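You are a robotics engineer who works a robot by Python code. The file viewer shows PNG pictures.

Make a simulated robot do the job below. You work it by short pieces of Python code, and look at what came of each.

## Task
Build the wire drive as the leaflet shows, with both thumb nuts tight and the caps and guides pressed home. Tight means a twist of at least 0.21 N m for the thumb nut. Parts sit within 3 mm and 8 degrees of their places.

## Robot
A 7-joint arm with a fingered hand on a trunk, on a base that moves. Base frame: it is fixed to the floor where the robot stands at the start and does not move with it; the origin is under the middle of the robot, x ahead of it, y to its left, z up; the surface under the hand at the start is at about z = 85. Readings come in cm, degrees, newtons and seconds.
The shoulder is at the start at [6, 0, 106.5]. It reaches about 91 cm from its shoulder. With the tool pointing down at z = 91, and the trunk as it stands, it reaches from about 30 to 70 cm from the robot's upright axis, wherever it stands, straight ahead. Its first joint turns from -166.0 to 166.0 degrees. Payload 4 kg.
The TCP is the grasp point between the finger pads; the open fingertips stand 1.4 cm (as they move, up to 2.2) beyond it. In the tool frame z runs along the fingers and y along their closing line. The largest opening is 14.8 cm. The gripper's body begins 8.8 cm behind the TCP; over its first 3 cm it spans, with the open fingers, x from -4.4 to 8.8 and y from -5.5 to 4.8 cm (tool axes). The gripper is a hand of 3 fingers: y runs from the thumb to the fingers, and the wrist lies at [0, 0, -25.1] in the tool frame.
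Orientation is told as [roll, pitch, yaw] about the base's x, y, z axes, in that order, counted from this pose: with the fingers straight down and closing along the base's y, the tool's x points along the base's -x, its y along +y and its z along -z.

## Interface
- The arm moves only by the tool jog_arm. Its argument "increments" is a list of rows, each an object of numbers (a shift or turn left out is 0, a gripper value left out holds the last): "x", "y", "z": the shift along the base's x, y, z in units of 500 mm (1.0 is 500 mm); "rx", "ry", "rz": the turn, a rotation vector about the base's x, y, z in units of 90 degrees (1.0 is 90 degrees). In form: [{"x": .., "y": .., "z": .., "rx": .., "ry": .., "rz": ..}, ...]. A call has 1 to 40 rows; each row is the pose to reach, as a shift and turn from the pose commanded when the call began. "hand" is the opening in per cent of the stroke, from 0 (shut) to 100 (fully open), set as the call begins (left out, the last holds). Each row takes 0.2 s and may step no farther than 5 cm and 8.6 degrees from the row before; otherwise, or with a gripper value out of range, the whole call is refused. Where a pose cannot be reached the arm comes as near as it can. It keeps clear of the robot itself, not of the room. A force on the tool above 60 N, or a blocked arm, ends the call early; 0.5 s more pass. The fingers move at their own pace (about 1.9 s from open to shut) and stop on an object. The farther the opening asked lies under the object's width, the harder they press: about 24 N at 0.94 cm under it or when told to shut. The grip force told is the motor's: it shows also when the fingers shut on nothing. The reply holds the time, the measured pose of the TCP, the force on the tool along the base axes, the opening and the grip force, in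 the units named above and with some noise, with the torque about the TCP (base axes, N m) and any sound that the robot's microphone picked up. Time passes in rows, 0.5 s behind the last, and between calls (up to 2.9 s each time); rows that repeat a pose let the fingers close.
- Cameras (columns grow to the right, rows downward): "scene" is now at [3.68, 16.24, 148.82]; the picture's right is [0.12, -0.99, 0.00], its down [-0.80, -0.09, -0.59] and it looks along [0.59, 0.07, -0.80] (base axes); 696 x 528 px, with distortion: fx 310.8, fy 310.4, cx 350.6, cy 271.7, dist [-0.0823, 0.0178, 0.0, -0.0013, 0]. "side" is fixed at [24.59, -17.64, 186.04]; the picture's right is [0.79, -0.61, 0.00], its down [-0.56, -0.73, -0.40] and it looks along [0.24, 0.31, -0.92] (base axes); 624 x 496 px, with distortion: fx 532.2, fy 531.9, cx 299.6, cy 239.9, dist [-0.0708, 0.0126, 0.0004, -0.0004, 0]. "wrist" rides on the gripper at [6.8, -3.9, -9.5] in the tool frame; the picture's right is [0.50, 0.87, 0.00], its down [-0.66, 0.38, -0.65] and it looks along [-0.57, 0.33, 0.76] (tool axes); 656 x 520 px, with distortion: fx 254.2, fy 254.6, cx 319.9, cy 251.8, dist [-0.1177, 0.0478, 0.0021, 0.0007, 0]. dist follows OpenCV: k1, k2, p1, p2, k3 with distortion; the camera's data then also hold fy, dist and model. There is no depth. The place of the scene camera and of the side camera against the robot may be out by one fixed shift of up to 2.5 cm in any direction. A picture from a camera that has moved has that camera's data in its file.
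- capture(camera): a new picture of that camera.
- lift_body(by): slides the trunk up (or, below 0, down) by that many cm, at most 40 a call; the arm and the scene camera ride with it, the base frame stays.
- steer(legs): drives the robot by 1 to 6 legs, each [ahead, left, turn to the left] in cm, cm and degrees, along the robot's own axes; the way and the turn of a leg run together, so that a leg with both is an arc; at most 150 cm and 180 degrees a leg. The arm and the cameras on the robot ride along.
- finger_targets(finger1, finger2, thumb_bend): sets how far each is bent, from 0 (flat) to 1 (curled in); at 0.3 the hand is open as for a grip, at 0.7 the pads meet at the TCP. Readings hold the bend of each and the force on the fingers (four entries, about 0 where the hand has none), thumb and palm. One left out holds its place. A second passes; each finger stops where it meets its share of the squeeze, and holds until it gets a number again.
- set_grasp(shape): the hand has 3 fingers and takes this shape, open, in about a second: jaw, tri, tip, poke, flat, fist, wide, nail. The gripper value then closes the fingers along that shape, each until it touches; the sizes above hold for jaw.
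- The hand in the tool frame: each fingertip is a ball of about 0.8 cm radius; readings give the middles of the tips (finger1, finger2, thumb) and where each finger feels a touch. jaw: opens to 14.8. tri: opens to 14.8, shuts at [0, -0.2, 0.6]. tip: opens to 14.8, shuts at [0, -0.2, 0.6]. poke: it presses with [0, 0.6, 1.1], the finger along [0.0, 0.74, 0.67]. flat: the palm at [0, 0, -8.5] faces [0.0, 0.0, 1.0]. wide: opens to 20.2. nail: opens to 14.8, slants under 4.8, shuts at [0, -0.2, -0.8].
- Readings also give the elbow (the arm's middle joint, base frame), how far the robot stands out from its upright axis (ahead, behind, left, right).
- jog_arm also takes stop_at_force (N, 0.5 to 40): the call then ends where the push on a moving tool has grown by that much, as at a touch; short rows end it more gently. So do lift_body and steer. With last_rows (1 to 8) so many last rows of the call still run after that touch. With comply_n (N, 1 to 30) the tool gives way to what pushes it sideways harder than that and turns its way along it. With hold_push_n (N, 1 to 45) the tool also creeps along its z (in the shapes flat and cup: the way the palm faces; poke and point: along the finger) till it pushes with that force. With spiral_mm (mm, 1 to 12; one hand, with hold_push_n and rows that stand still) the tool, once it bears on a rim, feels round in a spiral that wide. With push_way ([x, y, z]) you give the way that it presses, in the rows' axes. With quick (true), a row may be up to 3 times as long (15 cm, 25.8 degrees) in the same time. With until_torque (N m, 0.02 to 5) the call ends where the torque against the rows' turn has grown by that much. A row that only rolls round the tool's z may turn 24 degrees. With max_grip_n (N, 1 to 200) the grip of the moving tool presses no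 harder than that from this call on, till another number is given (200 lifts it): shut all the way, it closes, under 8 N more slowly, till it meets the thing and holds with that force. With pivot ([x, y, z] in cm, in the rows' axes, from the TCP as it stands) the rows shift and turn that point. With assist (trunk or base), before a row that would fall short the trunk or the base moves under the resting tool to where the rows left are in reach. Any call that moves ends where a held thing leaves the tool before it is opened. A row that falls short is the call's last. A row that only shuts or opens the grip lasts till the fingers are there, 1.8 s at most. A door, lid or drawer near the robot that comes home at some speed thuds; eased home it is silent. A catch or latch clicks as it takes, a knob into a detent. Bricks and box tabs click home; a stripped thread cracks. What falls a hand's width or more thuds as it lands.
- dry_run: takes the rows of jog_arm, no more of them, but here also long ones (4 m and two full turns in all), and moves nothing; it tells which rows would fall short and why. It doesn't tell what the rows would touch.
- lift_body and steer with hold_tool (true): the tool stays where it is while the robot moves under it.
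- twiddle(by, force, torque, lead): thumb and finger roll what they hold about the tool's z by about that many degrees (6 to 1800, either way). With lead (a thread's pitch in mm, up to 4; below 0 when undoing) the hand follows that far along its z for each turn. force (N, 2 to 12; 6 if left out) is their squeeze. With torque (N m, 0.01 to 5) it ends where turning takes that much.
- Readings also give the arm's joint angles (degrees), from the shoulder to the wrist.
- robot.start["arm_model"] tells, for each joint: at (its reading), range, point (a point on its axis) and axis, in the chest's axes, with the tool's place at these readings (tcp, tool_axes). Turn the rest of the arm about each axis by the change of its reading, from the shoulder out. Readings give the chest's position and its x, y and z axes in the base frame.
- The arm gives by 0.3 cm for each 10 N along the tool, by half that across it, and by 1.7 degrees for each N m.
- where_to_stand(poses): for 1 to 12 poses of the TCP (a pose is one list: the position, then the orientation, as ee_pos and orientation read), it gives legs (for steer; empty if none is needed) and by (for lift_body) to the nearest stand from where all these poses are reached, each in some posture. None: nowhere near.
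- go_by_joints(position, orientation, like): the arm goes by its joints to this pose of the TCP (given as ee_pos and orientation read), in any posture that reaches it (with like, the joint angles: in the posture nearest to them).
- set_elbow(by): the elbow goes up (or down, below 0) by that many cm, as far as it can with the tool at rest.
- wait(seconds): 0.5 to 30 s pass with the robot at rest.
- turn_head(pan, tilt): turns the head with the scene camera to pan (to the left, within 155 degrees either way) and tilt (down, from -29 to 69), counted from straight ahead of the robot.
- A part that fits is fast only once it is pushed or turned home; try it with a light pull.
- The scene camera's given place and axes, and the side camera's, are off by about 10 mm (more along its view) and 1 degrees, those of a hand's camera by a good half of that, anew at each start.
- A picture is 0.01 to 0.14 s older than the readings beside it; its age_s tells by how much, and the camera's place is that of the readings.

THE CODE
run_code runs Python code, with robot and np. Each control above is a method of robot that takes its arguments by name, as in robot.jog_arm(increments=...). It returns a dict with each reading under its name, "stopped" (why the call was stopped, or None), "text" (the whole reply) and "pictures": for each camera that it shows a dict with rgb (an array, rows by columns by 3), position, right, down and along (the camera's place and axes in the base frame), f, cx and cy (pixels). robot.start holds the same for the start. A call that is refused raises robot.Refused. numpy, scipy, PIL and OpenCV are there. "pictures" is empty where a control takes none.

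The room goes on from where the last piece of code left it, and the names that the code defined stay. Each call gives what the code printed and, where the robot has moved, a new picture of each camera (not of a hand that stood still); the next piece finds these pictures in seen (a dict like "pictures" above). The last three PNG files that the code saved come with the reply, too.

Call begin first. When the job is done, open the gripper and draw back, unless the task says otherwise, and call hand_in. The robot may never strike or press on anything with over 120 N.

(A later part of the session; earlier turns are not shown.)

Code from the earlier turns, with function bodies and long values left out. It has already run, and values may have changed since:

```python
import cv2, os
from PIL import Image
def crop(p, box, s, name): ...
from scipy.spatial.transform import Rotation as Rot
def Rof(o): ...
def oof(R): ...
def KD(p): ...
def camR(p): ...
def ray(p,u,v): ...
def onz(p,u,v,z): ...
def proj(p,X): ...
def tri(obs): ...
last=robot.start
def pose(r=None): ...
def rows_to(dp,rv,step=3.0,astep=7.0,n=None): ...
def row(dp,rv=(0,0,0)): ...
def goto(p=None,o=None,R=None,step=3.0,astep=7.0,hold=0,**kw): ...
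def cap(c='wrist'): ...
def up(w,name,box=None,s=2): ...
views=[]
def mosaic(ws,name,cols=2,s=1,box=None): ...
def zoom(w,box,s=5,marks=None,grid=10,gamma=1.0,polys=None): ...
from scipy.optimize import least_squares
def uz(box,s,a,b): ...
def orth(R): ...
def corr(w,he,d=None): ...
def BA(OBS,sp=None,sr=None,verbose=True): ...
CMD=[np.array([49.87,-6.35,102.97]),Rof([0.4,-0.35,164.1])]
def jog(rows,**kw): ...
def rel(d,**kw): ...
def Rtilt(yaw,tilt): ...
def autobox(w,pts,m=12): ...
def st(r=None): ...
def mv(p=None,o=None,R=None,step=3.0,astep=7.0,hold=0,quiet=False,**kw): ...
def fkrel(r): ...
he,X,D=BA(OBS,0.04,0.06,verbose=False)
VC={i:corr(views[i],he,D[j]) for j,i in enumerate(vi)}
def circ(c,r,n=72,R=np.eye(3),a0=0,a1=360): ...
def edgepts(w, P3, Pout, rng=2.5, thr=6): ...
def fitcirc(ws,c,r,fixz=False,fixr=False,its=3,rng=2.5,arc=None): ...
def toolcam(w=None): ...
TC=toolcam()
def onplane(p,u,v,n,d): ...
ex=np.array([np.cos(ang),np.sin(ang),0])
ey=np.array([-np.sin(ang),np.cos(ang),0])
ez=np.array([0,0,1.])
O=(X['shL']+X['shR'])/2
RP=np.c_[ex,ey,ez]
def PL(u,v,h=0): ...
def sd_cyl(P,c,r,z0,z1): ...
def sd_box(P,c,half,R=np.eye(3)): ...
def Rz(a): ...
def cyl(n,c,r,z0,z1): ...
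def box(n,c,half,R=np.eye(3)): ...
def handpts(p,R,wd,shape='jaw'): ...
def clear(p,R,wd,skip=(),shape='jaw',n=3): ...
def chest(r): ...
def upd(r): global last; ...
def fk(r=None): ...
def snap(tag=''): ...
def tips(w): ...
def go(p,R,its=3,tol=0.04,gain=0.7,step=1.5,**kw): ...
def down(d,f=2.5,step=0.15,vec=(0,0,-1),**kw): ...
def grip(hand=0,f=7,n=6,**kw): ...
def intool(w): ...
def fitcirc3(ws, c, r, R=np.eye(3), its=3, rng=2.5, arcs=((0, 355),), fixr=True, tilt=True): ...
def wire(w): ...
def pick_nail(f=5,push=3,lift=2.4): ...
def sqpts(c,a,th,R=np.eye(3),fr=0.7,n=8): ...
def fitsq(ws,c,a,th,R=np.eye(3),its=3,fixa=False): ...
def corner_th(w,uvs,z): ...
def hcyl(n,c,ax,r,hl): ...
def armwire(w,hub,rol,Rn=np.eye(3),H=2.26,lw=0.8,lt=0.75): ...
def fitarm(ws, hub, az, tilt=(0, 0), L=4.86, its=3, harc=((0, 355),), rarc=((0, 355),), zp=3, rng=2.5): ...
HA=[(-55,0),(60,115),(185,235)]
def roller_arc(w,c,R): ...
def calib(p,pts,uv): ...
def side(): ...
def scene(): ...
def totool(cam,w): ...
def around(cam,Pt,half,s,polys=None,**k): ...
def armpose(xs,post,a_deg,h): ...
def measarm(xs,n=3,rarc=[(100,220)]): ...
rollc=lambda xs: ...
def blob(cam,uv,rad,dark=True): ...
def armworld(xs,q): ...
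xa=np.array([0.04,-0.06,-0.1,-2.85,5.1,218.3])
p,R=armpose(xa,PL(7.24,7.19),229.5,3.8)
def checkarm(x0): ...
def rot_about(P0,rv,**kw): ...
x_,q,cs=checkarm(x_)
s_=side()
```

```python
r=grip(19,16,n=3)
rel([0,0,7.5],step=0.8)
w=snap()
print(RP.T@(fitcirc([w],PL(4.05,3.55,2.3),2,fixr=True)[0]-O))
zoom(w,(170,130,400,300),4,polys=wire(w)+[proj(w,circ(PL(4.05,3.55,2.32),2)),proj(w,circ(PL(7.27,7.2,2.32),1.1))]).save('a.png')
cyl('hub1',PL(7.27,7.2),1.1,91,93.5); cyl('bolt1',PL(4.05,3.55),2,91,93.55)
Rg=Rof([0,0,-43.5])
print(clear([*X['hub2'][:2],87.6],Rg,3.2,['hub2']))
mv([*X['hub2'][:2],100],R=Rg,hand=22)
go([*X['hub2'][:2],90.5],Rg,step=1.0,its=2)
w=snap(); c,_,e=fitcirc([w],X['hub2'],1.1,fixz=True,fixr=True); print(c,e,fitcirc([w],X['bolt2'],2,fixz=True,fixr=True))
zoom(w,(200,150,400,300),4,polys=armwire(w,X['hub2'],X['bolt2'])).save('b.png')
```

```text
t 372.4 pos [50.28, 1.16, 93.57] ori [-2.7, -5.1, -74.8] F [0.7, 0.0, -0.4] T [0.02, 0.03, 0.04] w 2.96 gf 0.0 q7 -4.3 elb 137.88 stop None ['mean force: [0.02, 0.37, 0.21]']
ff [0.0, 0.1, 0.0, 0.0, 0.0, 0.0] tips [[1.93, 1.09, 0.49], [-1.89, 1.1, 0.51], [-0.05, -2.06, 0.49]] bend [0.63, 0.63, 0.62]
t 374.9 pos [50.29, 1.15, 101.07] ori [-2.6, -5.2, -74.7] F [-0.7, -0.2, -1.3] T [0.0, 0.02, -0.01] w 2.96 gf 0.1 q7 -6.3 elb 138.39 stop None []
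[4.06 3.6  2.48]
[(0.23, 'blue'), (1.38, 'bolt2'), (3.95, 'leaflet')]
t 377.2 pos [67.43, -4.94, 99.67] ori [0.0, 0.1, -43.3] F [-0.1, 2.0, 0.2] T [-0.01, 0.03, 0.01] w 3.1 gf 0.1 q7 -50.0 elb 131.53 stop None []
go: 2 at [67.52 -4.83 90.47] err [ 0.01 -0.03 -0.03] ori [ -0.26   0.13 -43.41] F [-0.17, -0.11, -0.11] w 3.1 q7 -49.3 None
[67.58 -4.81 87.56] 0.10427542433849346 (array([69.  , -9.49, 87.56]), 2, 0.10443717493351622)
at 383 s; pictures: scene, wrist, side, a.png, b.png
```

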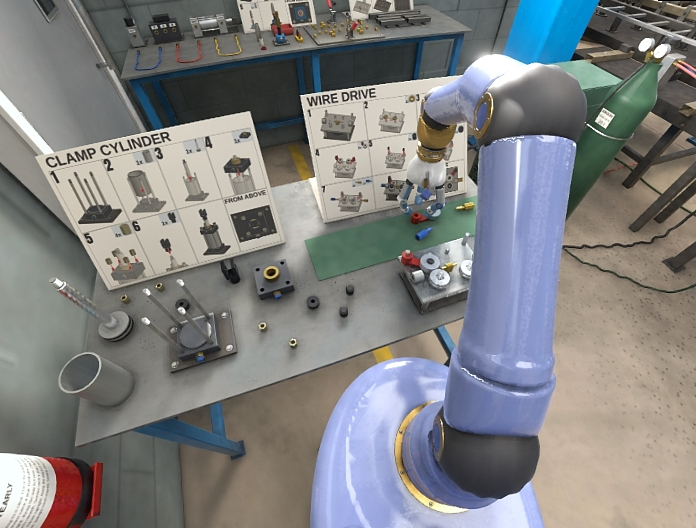

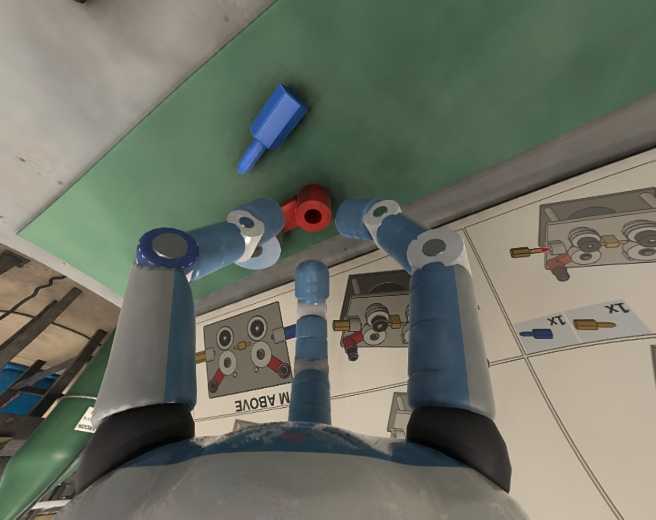

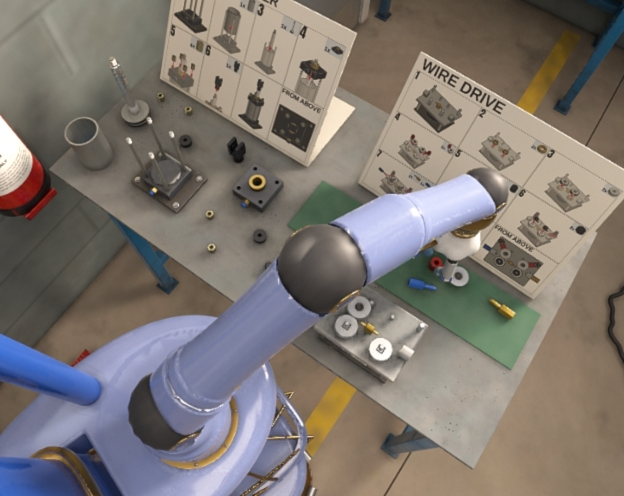

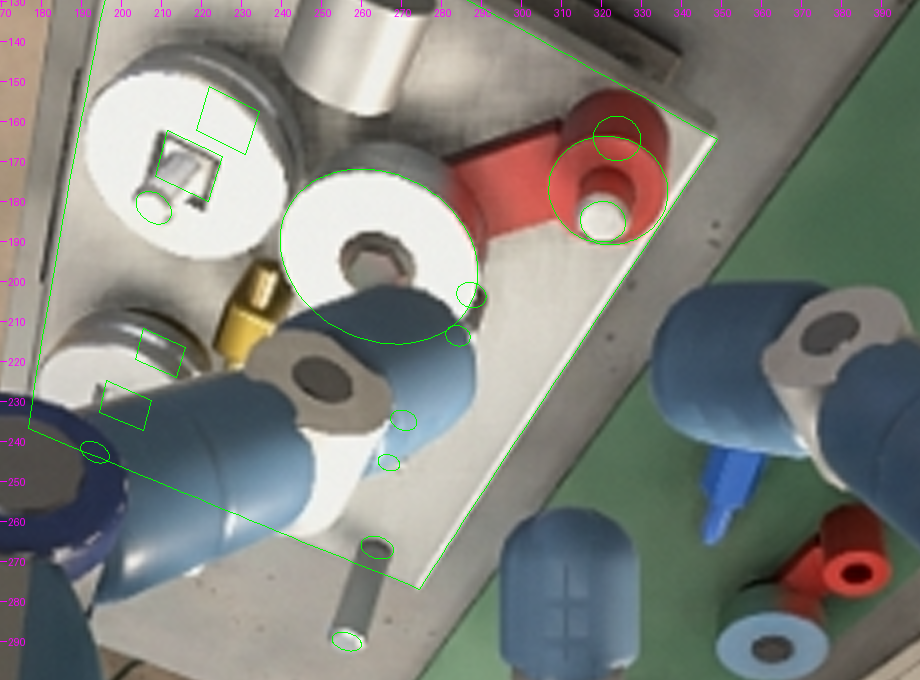

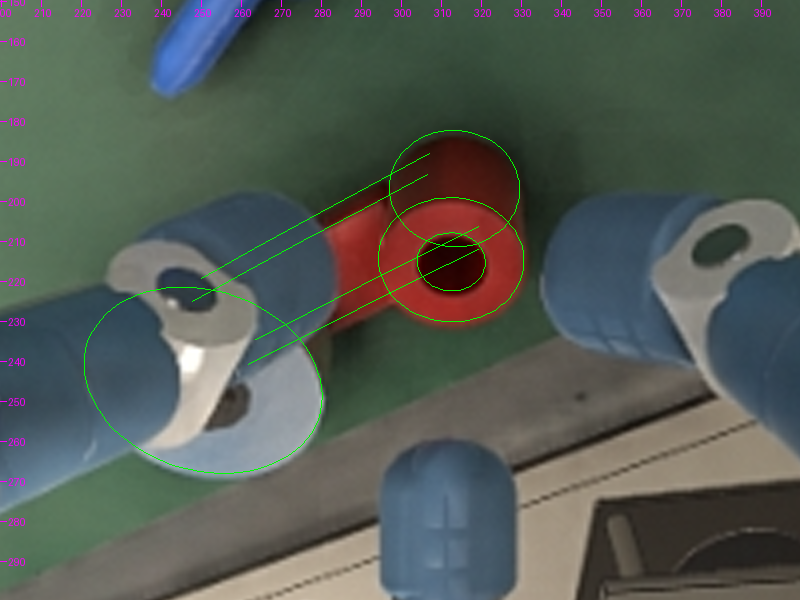

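```python
go([67.54,-4.8,87.72],Rg,step=0.5,its=1)
r=grip(0,16,n=8)
upd(robot.wait(seconds=1))
w0=snap(); print(last['mean force'],last['grip_force'])
rel([0,0,2.0],step=0.25)
upd(robot.wait(seconds=2))
x0,e,n_,cs0=fitarm([intool(w0)],[0,0,0.0],210,harc=HA,rarc=[(100,230)]); print(x0,e,n_)
w=snap()
x,e,n_,cs=fitarm([intool(w)],[0.04,-0.06,-0.05],215,tilt=(-2.6,4.2),harc=HA,rarc=[(100,220)],rng=4); print(x,e,n_)
Image.fromarray(np.hstack([np.array(zoom(q,(200,190,350,320),4,polys=[proj(TC,c) for c in cc])) for q,cc in ((w0,cs0),(w,cs))])).save('a.png')
```

```text
go: 1 at [67.56 -4.75 87.63] err [ 0.02  0.05 -0.09] ori [  0.14  -0.2  -43.4 ] F [-0.38, -0.13, -0.38] w 3.1 q7 -49.1 None
t 388.3 pos [67.6, -4.7, 87.43] ori [0.0, -0.1, -43.4] F [1.1, 0.8, 0.2] T [0.01, 0.02, 0.03] w 1.74 gf 10.8 q7 -49.1 elb 128.38 stop None ['mean force: [-0.14, -0.11, 0.22]', 'touch: [[0.84, 0.63, 0.65], [-1.04, 0.58, 0.49], [0.05, -1.08, 0.62]]']
ff [10.4, 10.2, 0.0, 0.1, 10.7, 0.1] tips [[1.43, 0.76, 0.55], [-1.44, 0.79, 0.5], [0.01, -1.59, 0.52]] bend [0.66, 0.66, 0.65]
[0.16, -0.22, -0.04] 11.4
t 391.8 pos [67.6, -4.72, 89.57] ori [0.1, 0.0, -43.4] F [0.5, 0.8, -1.2] T [0.06, -0.01, -0.01] w 1.8 gf 16.3 q7 -49.2 elb 129.12 stop None ['touch: [[1.01, 0.38, 0.58], [-0.9, 0.57, 0.54], [-0.05, -1.12, 0.49]]']
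[  0.07  -0.02  -0.18  -0.68   0.81 210.31] 0.10987080217741933 85
[ -0.    -0.05  -0.15  -2.99   3.65 217.51] 0.1403360368091274 73
at 394 s; pictures: scene, wrist, side, a.png
```

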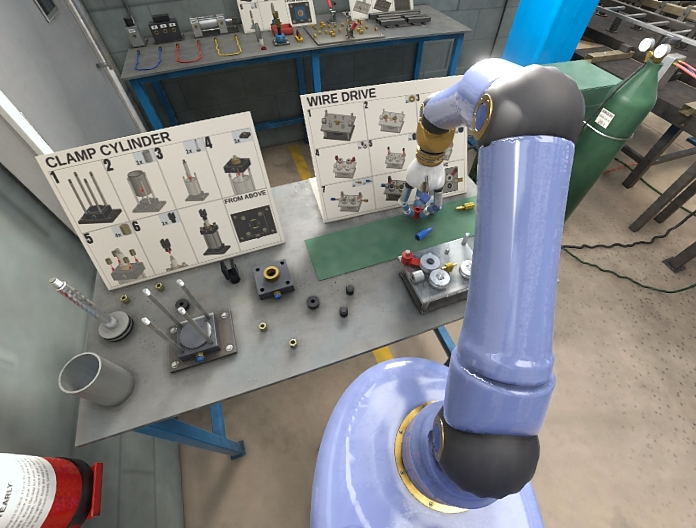

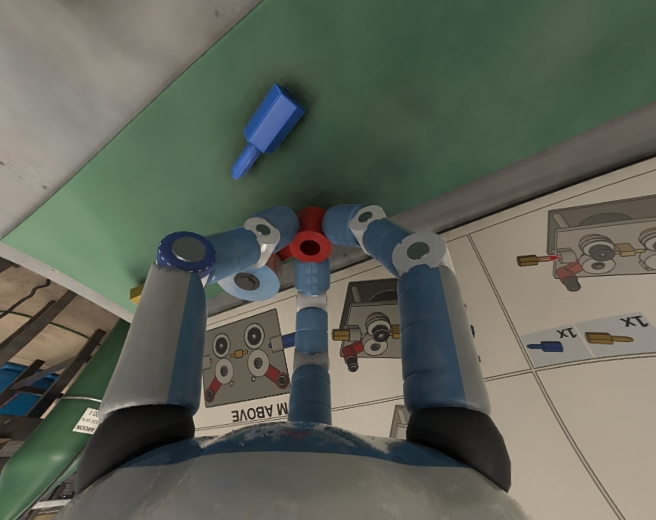

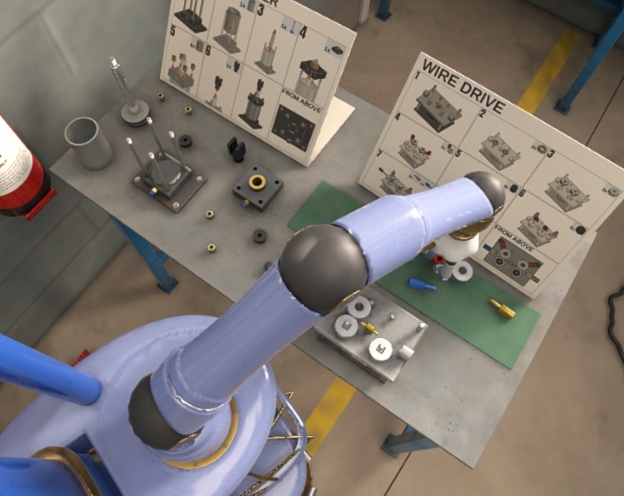

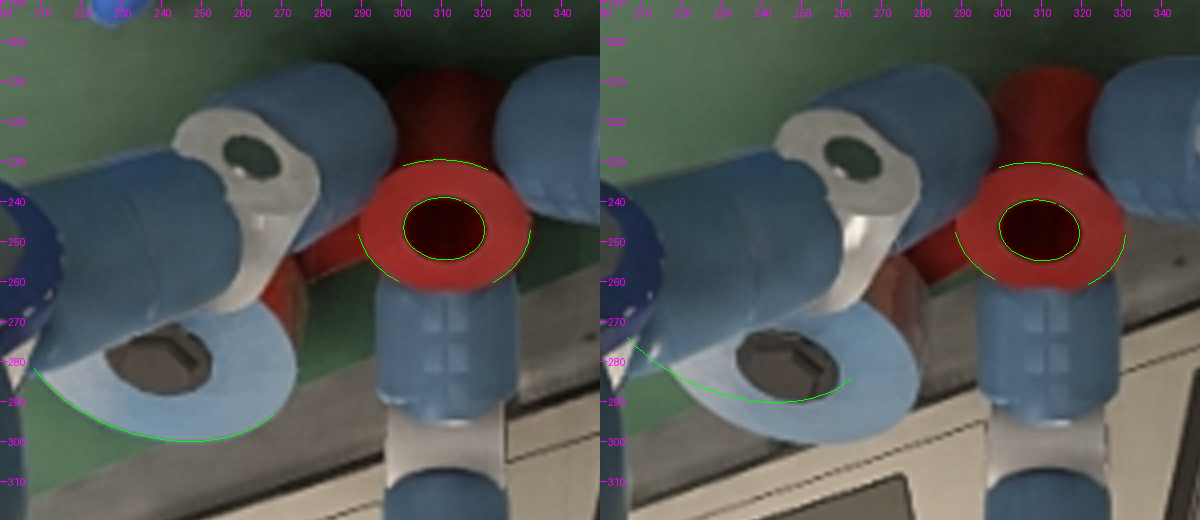

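```python
for i in range(3):
    upd(robot.wait(seconds=1.5)); w=snap(); s_=side()
    x,e,n_,cs=fitarm([intool(w)],[0.0,-0.05,-0.15] if i==0 else x[:3],204 if i==0 else x[5],tilt=(-1.5,3) if i==0 else x[3:5],harc=HA,rarc=[(100,240)],rng=4); 
    h_,r_,hb=armworld(x,w); a=blob(s_,proj(s_,r_+[0,0,.07]),6.0); print(x,e,n_,np.array(a)-proj(s_,r_+[0,0,.07]))
zoom(w,(200,190,350,320),5,polys=[proj(TC,c) for c in cs]).save('a.png')
```

```text
[ -0.04  -0.05  -0.12  -3.16   3.32 204.74] 0.15727958032025685 88 [-0.24 -0.55]
[ -0.02  -0.05  -0.15  -2.59   3.55 204.45] 0.10126661594423281 88 [-0.15 -0.37]
[ -0.01  -0.03  -0.16  -2.36   3.25 204.7 ] 0.1076038237651642 88 [-0.18 -0.33]
at 400 s; pictures: scene, wrist, side, a.png
```

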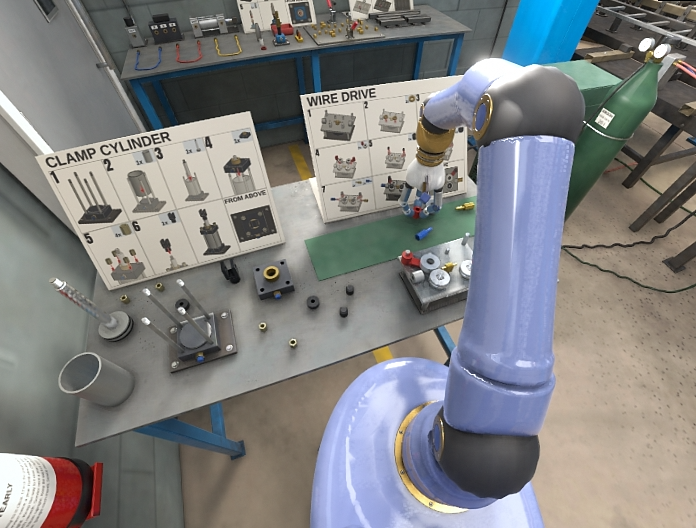

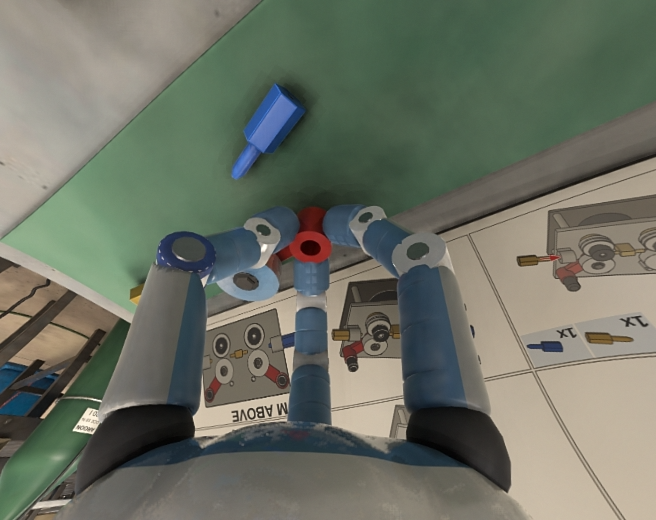

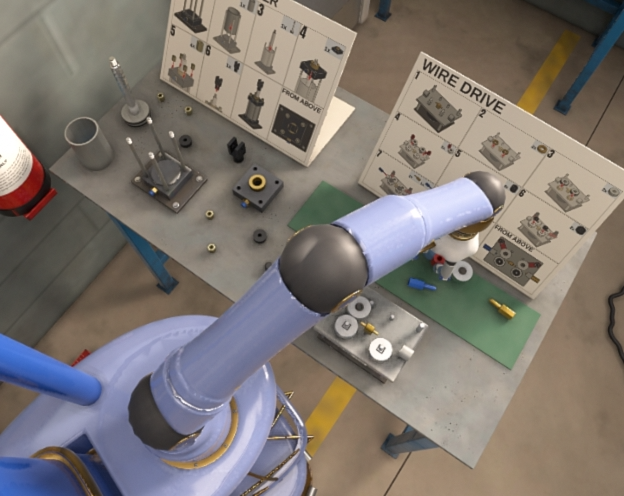

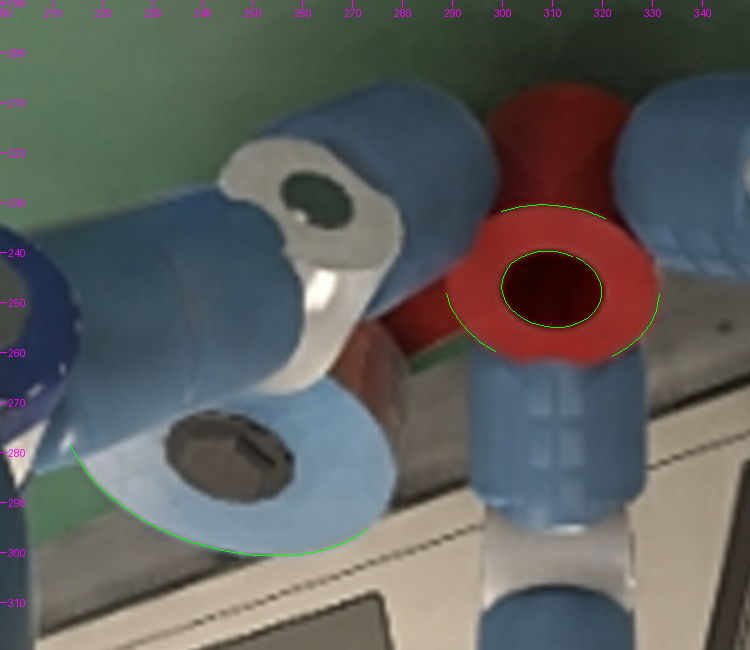

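```python
xa=np.array([-0.02,-0.04,-0.15,-2.6,3.4,204.6])
p,R=armpose(xa,PL(7.28,-7.2),130.5,4.1); print(p,oof(R),clear(*armpose(xa,PL(7.28,-7.2),130.5,0),2.6,['postR','plate']))
rel([0,0,11.5],step=0.8)
mv([*p[:2],101],R=R,step=1.0,astep=4)
go(p,R,step=0.6,its=2)
x_,q,cs=checkarm(xa); x_,q,cs=checkarm(x_)
zoom(q,(170,150,400,330),5,polys=wire(q)+[proj(TC,c) for c in cs]).save('a.png')
```

```text
[ 54.44 -12.62  97.33] [ -2.6   -3.4  171.83] [(0.24, 'bossR'), (2.2, 'pinR'), (2.62, 'roll2')]
t 403.8 pos [67.47, -4.64, 101.04] ori [0.1, 0.0, -43.4] F [0.1, -0.1, -1.4] T [0.04, 0.0, 0.0] w 1.79 gf 16.2 q7 -49.7 elb 131.77 stop None ['touch: [[0.95, 0.56, 0.63], [-0.88, 0.62, 0.49], [-0.08, -1.17, 0.42]]']
t 411.6 pos [54.42, -12.61, 100.61] ori [-2.6, -3.3, 171.7] F [0.6, -0.8, -1.6] T [-0.04, -0.08, 0.02] w 1.79 gf 15.9 q7 72.3 elb 136.64 stop None ['touch: [[0.98, 0.52, 0.59], [-0.83, 0.62, 0.52], [-0.15, -1.06, 0.57]]']
go: 2 at [ 54.46 -12.65  97.31] err [ 0.02 -0.02 -0.02] ori [ -2.57  -3.24 171.74] F [-0.33, 0.3, -1.03] w 1.8 q7 71.1 None
[  0.01  -0.01  -0.19  -1.77   4.35 202.18] 77 hub [ 7.31 -7.27  6.38] hb [ 7.36 -7.26  4.12] roller [ 4.01 -3.71  6.32] bolt [ 4.04 -3.71  6.11] [0.024, 0.024] az 132.8
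[  0.01  -0.    -0.19  -1.63   4.43 202.07] 77 hub [ 7.31 -7.27  6.38] hb [ 7.37 -7.26  4.12] roller [ 4.   -3.71  6.32] bolt [ 4.03 -3.71  6.11] [0.023, 0.023] az 132.9
at 418 s; pictures: scene, wrist, side, a.png
```

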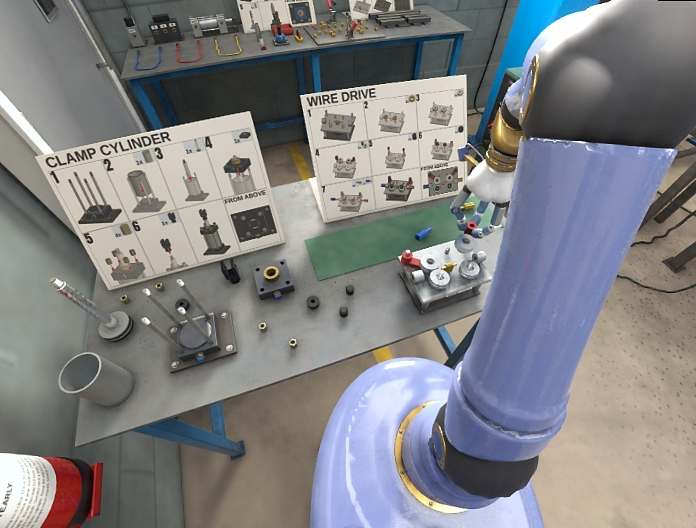

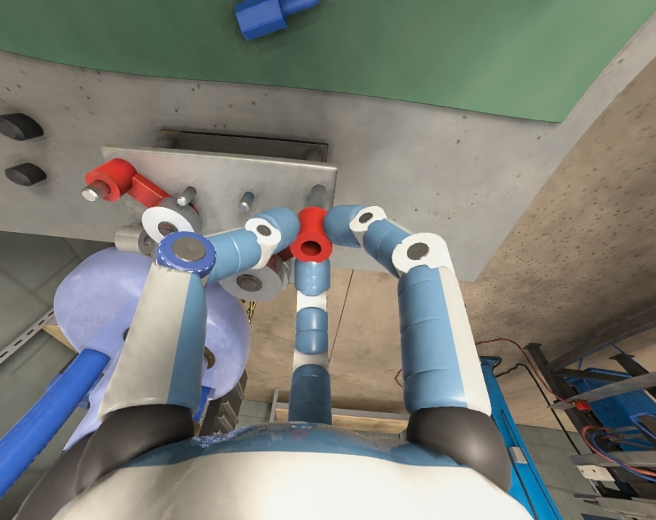

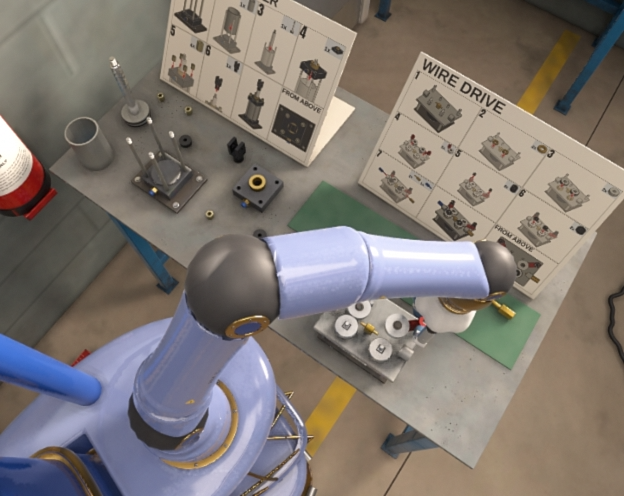

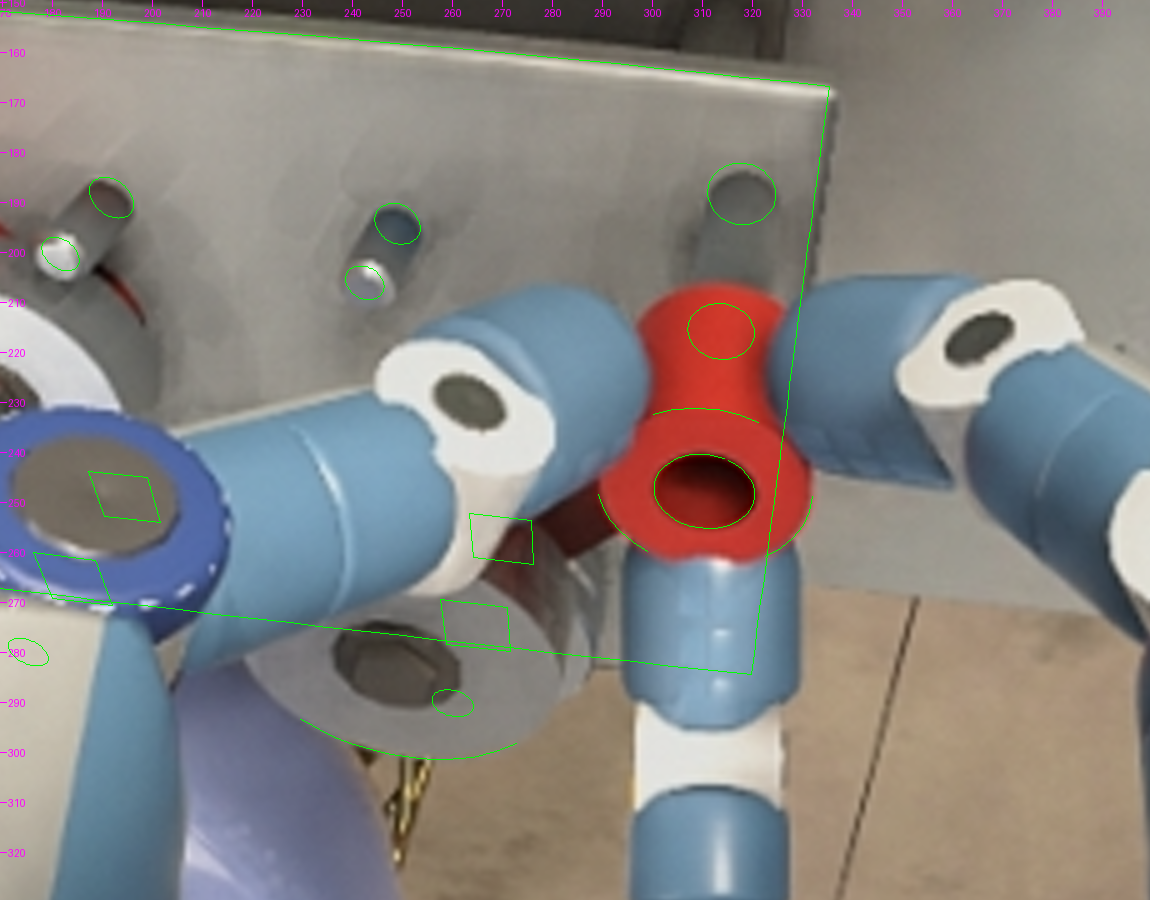

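```python
from scipy.ndimage import gaussian_filter, minimum_filter, maximum_filter, uniform_filter
from scipy.spatial import cKDTree
def rays(p,uv):
    K,Dd=KD(p); q=cv2.undistortPointsIter(np.array(uv,float)[:,None,:],K,Dd,None,None,(cv2.TERM_CRITERIA_COUNT|cv2.TERM_CRITERIA_EPS,50,1e-9))[:,0]
    return np.c_[q,np.ones(len(q))]@camR(p).T
def onzs(p,uv,z):
    d=rays(p,uv); return p['position']+d*((z-p['position'][2])/d[:,2])[:,None], d
def specks(w):
    im=w['rgb'].astype(float); g=np.log(im.mean(2)+5)
    dog=gaussian_filter(g,0.8)-gaussian_filter(g,2.2)
    sm=gaussian_filter(g,2.5); flat=(maximum_filter(sm,11)-minimum_filter(sm,11))<0.14
    sat=uniform_filter((im.max(2)-im.min(2))/(im.mean(2)+5),7)<0.2
    m=(dog==minimum_filter(dog,5))&(dog<-0.03)&flat&sat; m[:4]=m[-4:]=False; m[:,:4]=m[:,-4:]=False
    y,x=np.nonzero(m)
    if len(y)==0: return np.zeros((0,2))
    dx=(dog[y,x-1]-dog[y,x+1])/(2*(dog[y,x-1]-2*dog[y,x]+dog[y,x+1])); dy=(dog[y-1,x]-dog[y+1,x])/(2*(dog[y-1,x]-2*dog[y,x]+dog[y+1,x]))
    uv=np.c_[x+dx,y+dy]; Pn,d=onzs(w,uv,85.1)
    return uv[(d[:,2]/np.linalg.norm(d,axis=1)<-0.5)]
allp=[];ids=[]
ALLV={**VC,**{v['i']:v for v in views[16:] if v['rgb'].shape[0]==520}}
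SPK={}
lastp=None
for i,w_ in ALLV.items():
    if lastp is not None and np.linalg.norm(w_['position']-lastp)<0.5: continue
    lastp=w_['position']
    uv=specks(w_); SPK[i]=uv
    if len(uv): Pn,_=onzs(w_,uv,85.1); allp.append(Pn); ids+= [i]*len(uv)
allp=np.vstack(allp); ids=np.array(ids); print(len(allp),len(SPK))
def cluster(allp,ids,rad,nmin):
    T_=cKDTree(allp); nb=T_.query_ball_point(allp,rad); cnt=np.array([len(set(ids[n])) for n in nb]); used=np.zeros(len(allp),bool); out=[]
    for j in np.argsort(-cnt):
        if used[j] or cnt[j]<nmin: continue
        c=allp[nb[j]].mean(0); n=T_.query_ball_point(c,rad); out.append(np.median(allp[n],axis=0)); used[T_.query_ball_point(c,rad*1.6)]=True
    return np.array(out)
MAP=cluster(allp,ids,0.15,4); print(len(MAP))
def reloc(w,uv=None,verbose=True):
    uv=specks(w) if uv is None else uv
    d=np.zeros(3); T_=cKDTree(MAP); n=0; sd_=np.ones(3)
    for rad in (0.3,0.2,0.15):
        if len(uv)<4: break
        q=dict(w); q['position']=w['position']+d
        Pn,_=onzs(q,uv,85.1); dist,j=T_.query(Pn); ok=dist<rad; n=ok.sum()
        if n<4: break
        def res(d):
            q['position']=w['position']+d; return np.concatenate([((proj(q,MAP[j[ok]])-uv[ok])/0.4).ravel(),d/0.08])
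        s=least_squares(res,d,loss='soft_l1'); d=s.x; sd_=np.sqrt(np.diag(np.linalg.inv(s.jac.T@s.jac)))
    if verbose: print('reloc',d,'plate uv',(RP.T@d)[:2],'n',n,'sd',sd_)
    return d,n
for it in range(2):
    DD={i:reloc(ALLV[i],uv,False) for i,uv in SPK.items()}
    allp=np.vstack([onzs({**ALLV[i],'position':ALLV[i]['position']+DD[i][0]},uv,85.1)[0] for i,uv in SPK.items() if len(uv)])
    MAP=cluster(allp,ids,0.1,4); print(len(MAP))
for i,(d,n) in DD.items(): print(i,d,n,end=' | ')
print(); reloc(q)
```

```text
1903 57
87
83
86
0 [-0.02  0.    0.02] 11 | 1 [-0.02  0.01 -0.  ] 26 | 2 [ 0.02 -0.02 -0.  ] 21 | 3 [-0.01 -0.05 -0.03] 18 | 4 [-0.02  0.01  0.01] 26 | 5 [-0.02  0.   -0.03] 9 | 6 [-0.03  0.03 -0.06] 39 | 7 [ 0.01  0.03 -0.02] 25 | 8 [ 0.01 -0.01 -0.03] 29 | 9 [ 0.02  0.02 -0.01] 20 | 10 [-0.    0.01  0.02] 19 | 11 [-0.03 -0.    0.06] 31 | 12 [-0.03 -0.01  0.05] 24 | 13 [0.02 0.01 0.05] 26 | 14 [ 0.   -0.    0.03] 15 | 15 [-0.02 -0.01  0.05] 15 | 16 [ 0.02  0.02 -0.07] 13 | 17 [-0.02  0.04 -0.04] 19 | 18 [ 0.04 -0.06 -0.01] 9 | 19 [ 0.07 -0.03  0.03] 4 | 21 [-0.04  0.05 -0.02] 14 | 22 [ 0.02 -0.04 -0.04] 12 | 23 [-0.02  0.01 -0.04] 12 | 24 [ 0.06 -0.    0.05] 6 | 25 [0. 0. 0.] 3 | 26 [ 0.04 -0.01  0.04] 7 | 27 [-0.01 -0.02 -0.01] 30 | 28 [0.02 0.05 0.05] 19 | 29 [-0.07  0.03  0.15] 32 | 30 [ 0.02 -0.01 -0.03] 15 | 31 [ 0.02 -0.01  0.01] 8 | 32 [-0.02 -0.   -0.02] 8 | 33 [ 0.06  0.04 -0.05] 38 | 34 [ 0.02 -0.11 -0.04] 22 | 35 [ 0.05 -0.02 -0.06] 39 | 36 [ 0.01  0.03 -0.06] 7 | 37 [0.03 0.   0.01] 7 | 38 [-0.01 -0.06 -0.04] 31 | 39 [ 0.02  0.04 -0.03] 20 | 40 [ 0.   -0.    0.03] 34 | 41 [-0.   -0.01  0.03] 11 | 42 [0.01 0.02 0.  ] 8 | 43 [-0.05  0.    0.01] 33 | 44 [-0.01  0.05  0.  ] 21 | 45 [0.05 0.04 0.08] 36 | 46 [ 0.01 -0.07  0.01] 6 | 47 [0.02 0.04 0.03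] 5 | 48 [0.07 0.02 0.05] 6 | 54 [0.06 0.   0.01] 12 | 60 [ 0.03 -0.05  0.06] 12 | 63 [-0.04 -0.03 -0.04] 9 | 64 [-0.02 -0.07  0.01] 9 | 65 [ 0.03 -0.04  0.03] 17 | 66 [0. 0. 0.] 3 | 67 [0. 0. 0.] 1 | 68 [0. 0. 0.] 2 | 72 [-0.04  0.08 -0.06] 27 | 
reloc [-0.04  0.08 -0.06] plate uv [-0.02  0.09] n 27 sd [0.01 0.01 0.01]
at 418 s; pictures: none, as the robot has not moved
```

```python
xa=np.array([0.01,0,-0.19,-1.7,4.4,202.1])
p,R=armpose(xa,PL(7.26,-7.22),130.3,3.9)
go(p,R,step=0.3,its=3,tol=0.04)
x_,q,cs=checkarm(xa); reloc(q)
zoom(q,(270,160,360,270),6,polys=wire(q)).save('a.png')
r=down(1.6,f=4,step=0.08)
x_,q,cs=checkarm(x_)
zoom(q,(170,150,400,330),4,polys=wire(q)+[proj(TC,c) for c in cs]).save('b.png')
```

```text
go: 3 at [ 54.41 -12.62  97.06] err [ 0.02 -0.02 -0.03] ori [ -1.98  -4.15 169.11] F [0.3, 0.11, -1.57] w 1.73 q7 74.0 None
[  0.01   0.01  -0.18  -2.19   4.52 201.73] 77 hub [ 7.27 -7.25  6.12] hb [ 7.28 -7.26  3.86] roller [ 4.1  -3.56  6.08] bolt [ 4.2  -3.56  5.89] [0.037, 0.037] az 130.7
reloc [-0.02  0.04 -0.  ] plate uv [-0.01  0.05] n 29 sd [0.01 0.01 0.01]
down: None | at [ 54.41 -12.59  95.5 ] ori [ -1.92  -4.16 169.14] F [0.52, -0.33, -1.31] T [-0.03, -0.06, -0.03] ff [15.4, 13.9, 0.0, 0.0, 14.4, 0.0] w 1.73
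t 428.9 pos [54.46, -12.51, 95.58] ori [-2.0, -4.3, 169.2] F [0.6, 0.0, -1.4] T [-0.04, -0.04, 0.01] w 1.72 gf 15.7 q7 73.5 elb 135.56 stop None ['touch: [[1.01, 0.55, 0.56], [-0.83, 0.58, 0.5], [-0.06, -1.01, 0.48]]']
[  0.01  -0.    -0.17  -2.19   4.6  201.59] 75 hub [ 7.32 -7.15  4.55] hb [ 7.33 -7.17  2.29] roller [ 4.14 -3.48  4.51] bolt [ 4.21 -3.52  4.33] [0.033, 0.033] az 130.9
at 430 s; pictures: scene, wrist, side, a.png, b.png
```

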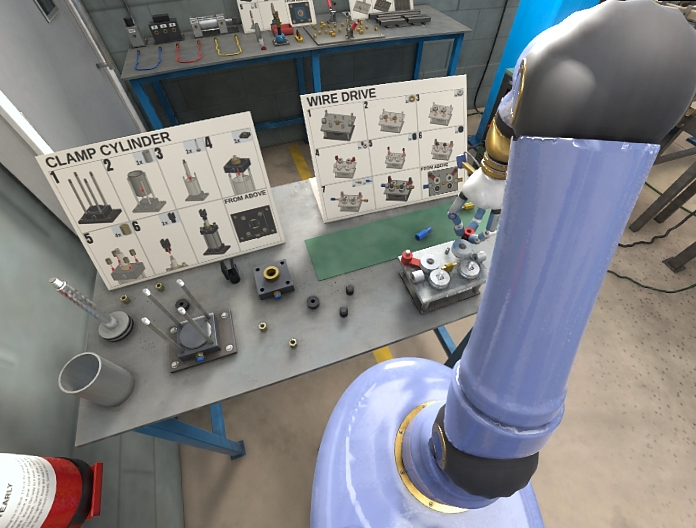

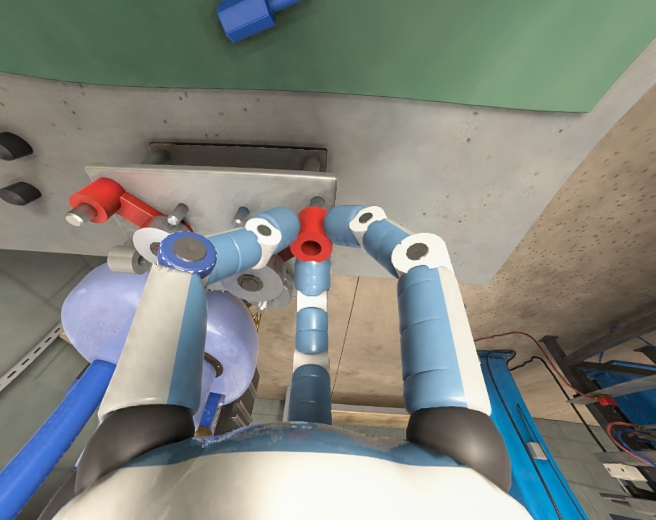

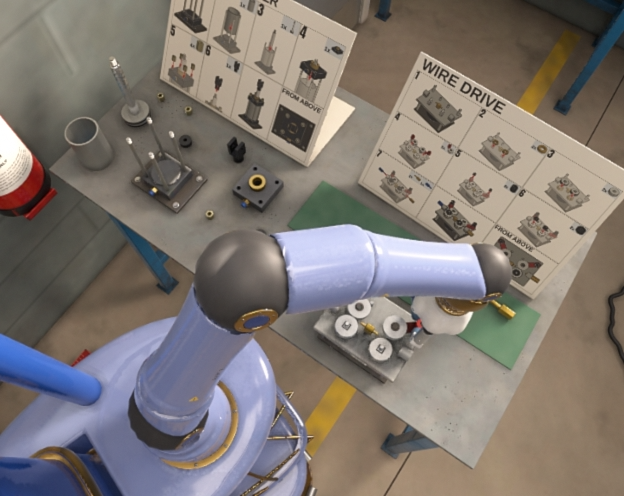

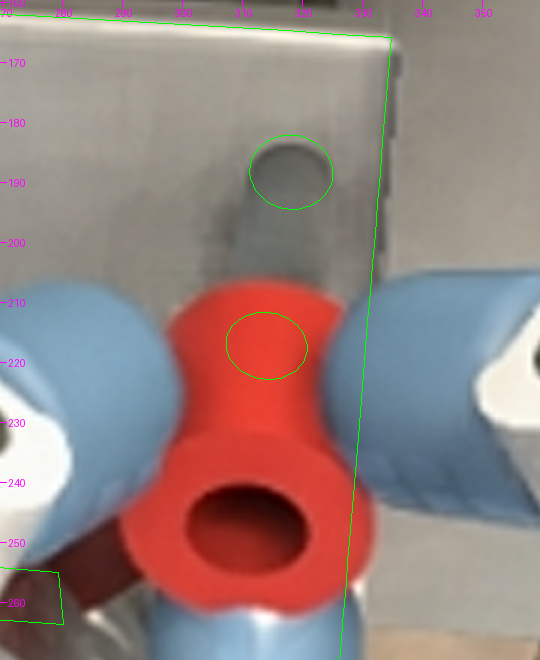

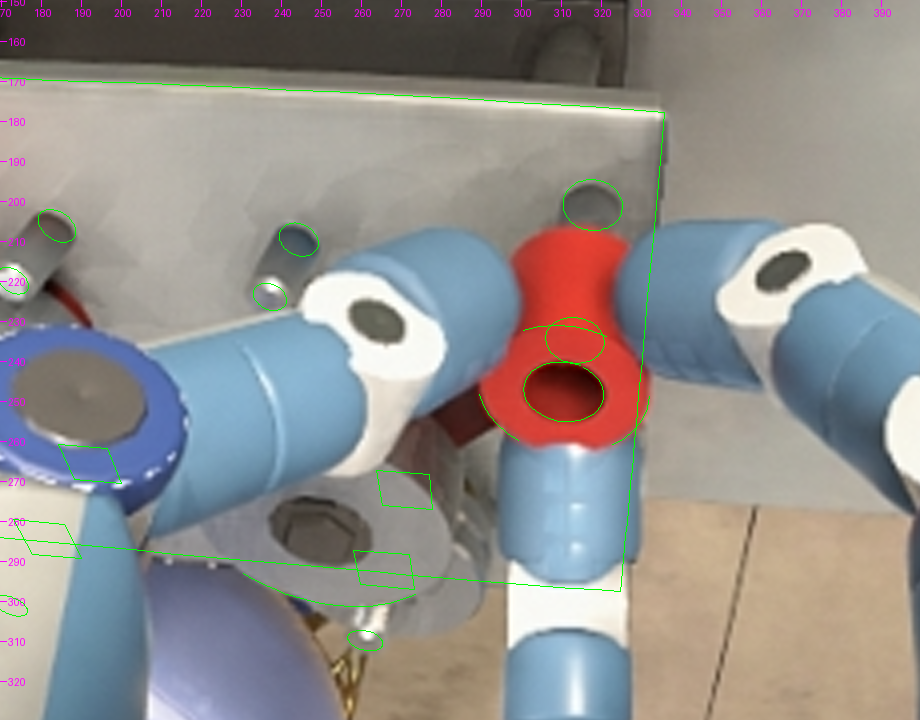

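```python
rot_about(PL(7.27,-7.2),[0,0,0.4],quiet=True,hold=1)
r=down(2.6,f=4.5,step=0.1)
x_,q,cs=checkarm(x_)
zoom(q,(170,150,400,330),4,polys=wire(q)+[proj(TC,c) for c in cs]).save('b.png')
s_=side(); around(s_,PL(4,-4,2),35,10,grid=0).save('a.png')
```

```text
down: stopped in row 24: the force on the tool changed by as much as was asked; the commanded pose now lies on the row's line, as far along as the tool got | at [ 54.36 -12.55  93.41] ori [ -1.91  -4.32 169.41] F [1.41, -0.12, -0.12] T [0.02, -0.05, -0.02] ff [16.0, 13.5, 0.0, 0.1, 15.1, 0.0] w 1.66
t 436.1 pos [54.35, -12.44, 93.44] ori [-1.9, -4.3, 169.5] F [0.1, -0.4, -1.5] T [0.02, -0.06, -0.01] w 1.69 gf 16.1 q7 72.5 elb 134.75 stop stopped in row 24: the force on the tool changed by as much as was asked; the commanded pose now lies on the row's line, as far along as the tool got ['touch: [[1.02, 0.5, 0.67], [-0.95, 0.62, 0.46], [-0.02, -1.05, 0.61]]', "stopped in row 24: the force on the tool changed by as much as was asked; the commanded pose now lies on the row's line, as far along as the tool got"]
[  0.1   -0.06  -0.26  -2.41   4.91 200.17] 72 hub [ 7.35 -7.15  2.54] hb [ 7.36 -7.17  0.28] roller [ 4.07 -3.56  2.47] bolt [ 4.16 -3.63  2.22] [0.024, 0.024] az 132.5
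at 437 s; pictures: scene, wrist, side, b.png, a.png
```

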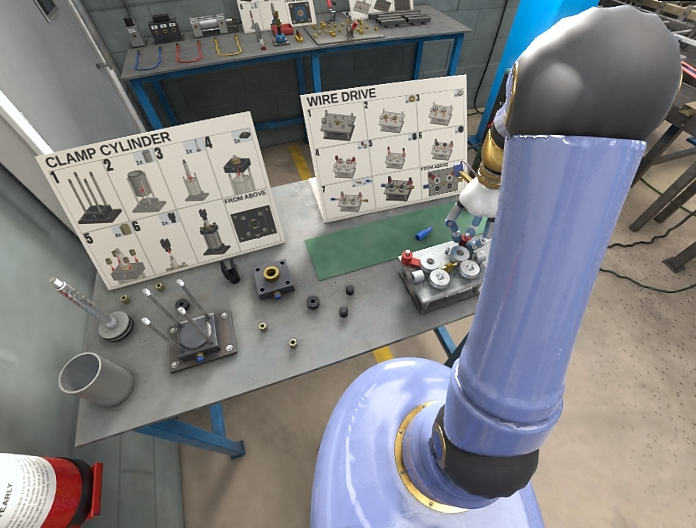

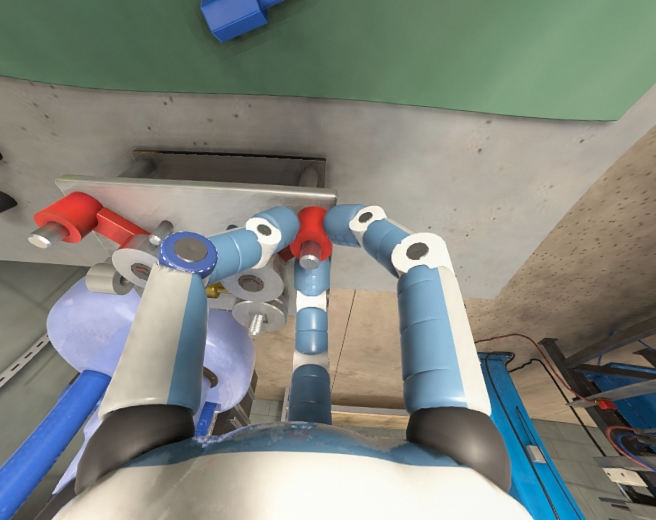

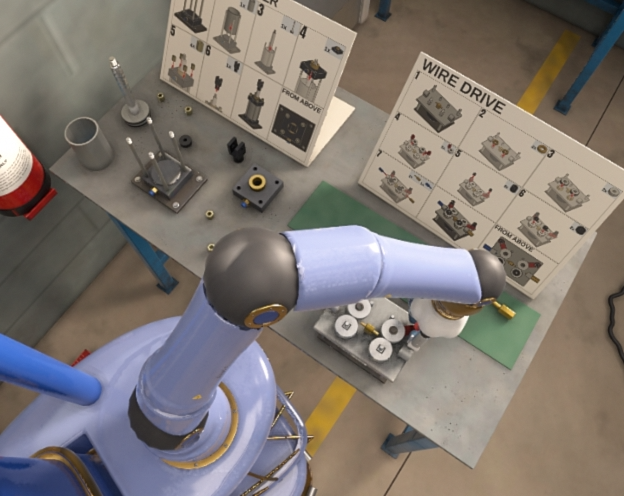

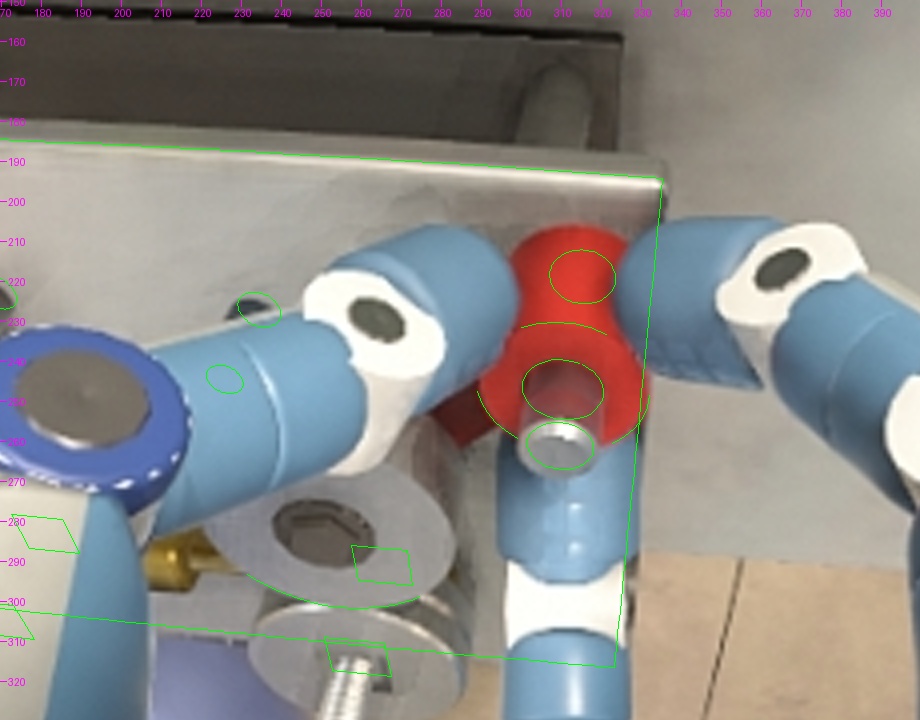

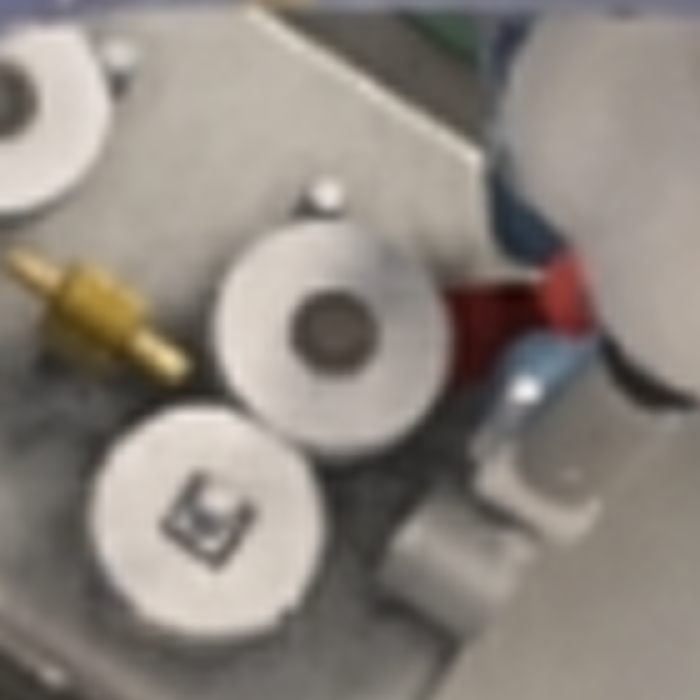

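```python
r=grip(19,16,n=3)
rel([0,0,8],step=0.8)
w=snap(); Wa=w
mv(PL(2,0,11),R=Rof([0,0,-100]),hand=60); w=snap(); Wb=w
for nm,c,r_ in [('rolL',PL(4.05,3.55,2.35),2),('rolR',PL(4.05,-3.55,2.35),2),('hubR',PL(7.27,-7.2,2.35),1.1),('hubL',PL(7.27,7.2,2.35),1.1),('drL',PL(0,3.5,2.25),1.98),('drR',PL(0,-3.5,2.25),1.98)]:
    c,r_,e=fitcirc([Wa,Wb],c,r_,fixr=True); print(nm,RP.T@(c-O),e)
zoom(w,(170,50,460,290),4,polys=wire(w)).save('a.png')
cyl('hub2',PL(7.27,-7.2),1.1,91,93.5); cyl('bolt2',PL(4.05,-3.55),2,91,93.55)
mv([45,14,101],R=Rof([0,0,-100]))
mv([45,14,93],R=Rof([0,0,-100])); w1=snap()
mv([44,15,93],R=Rof([0,0,-20])); w2=snap()
Image.fromarray(np.hstack([np.array(around(q,[44.5,16.5,86],100,3,[proj(q,circ(X[k],r_)) for k,r_ in (('cap1',.6),('cap2',.6),('nut1',1.38))])) for q in (w1,w2)])).save('b.png')
```

```text
t 438.7 pos [54.36, -12.5, 93.42] ori [-1.9, -4.4, 169.5] F [-0.2, 0.2, 0.0] T [0.0, 0.0, 0.02] w 2.66 gf 0.0 q7 72.5 elb 134.99 stop None ['mean force: [0.72, -0.18, 0.42]']
ff [0.0, 0.0, 0.0, 0.0, 0.0, 0.0] tips [[1.95, 1.1, 0.6], [-1.74, 1.01, 0.63], [0.0, -2.08, 0.6]] bend [0.62, 0.63, 0.63]
t 441.1 pos [54.49, -12.41, 101.46] ori [-1.9, -4.3, 169.5] F [0.3, 0.3, 0.5] T [0.02, 0.0, -0.01] w 2.74 gf 0.1 q7 75.4 elb 136.51 stop None []
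t 444.6 pos [47.39, -7.25, 101.68] ori [0.0, -0.2, -99.7] F [0.2, -0.1, 1.7] T [0.02, 0.0, -0.03] w 8.86 gf 0.0 q7 -2.5 elb 139.34 stop None []
rolL [4.13 3.5  2.46] 0.10246318813577479
rolR [ 3.98 -3.54  2.46] 0.11475924459210853
hubR [ 7.26 -7.13  2.42] 0.1891940364639127
hubL [7.29 7.18 2.46] 0.1936631563936932
drL [0.06 3.48 2.24] 0.29142767729005464
drR [ 0.04 -3.49  2.41] 0.2964867717126099
t 447.2 pos [44.66, 13.97, 100.72] ori [0.1, -0.1, -100.0] F [-0.6, 0.4, 0.5] T [0.02, -0.02, -0.01] w 8.86 gf 0.0 q7 34.8 elb 139.17 stop None []
t 448.2 pos [44.86, 14.04, 92.75] ori [0.0, 0.0, -100.0] F [0.1, -0.7, 0.6] T [0.01, 0.02, -0.01] w 8.87 gf 0.1 q7 35.7 elb 138.44 stop None []
t 451.4 pos [44.12, 14.97, 92.58] ori [-0.1, 0.1, -20.0] F [1.2, 0.3, -0.6] T [-0.02, 0.0, 0.0] w 8.87 gf 0.1 q7 -40.5 elb 138.48 stop None []
at 452 s; pictures: scene, wrist, side, a.png, b.png
```

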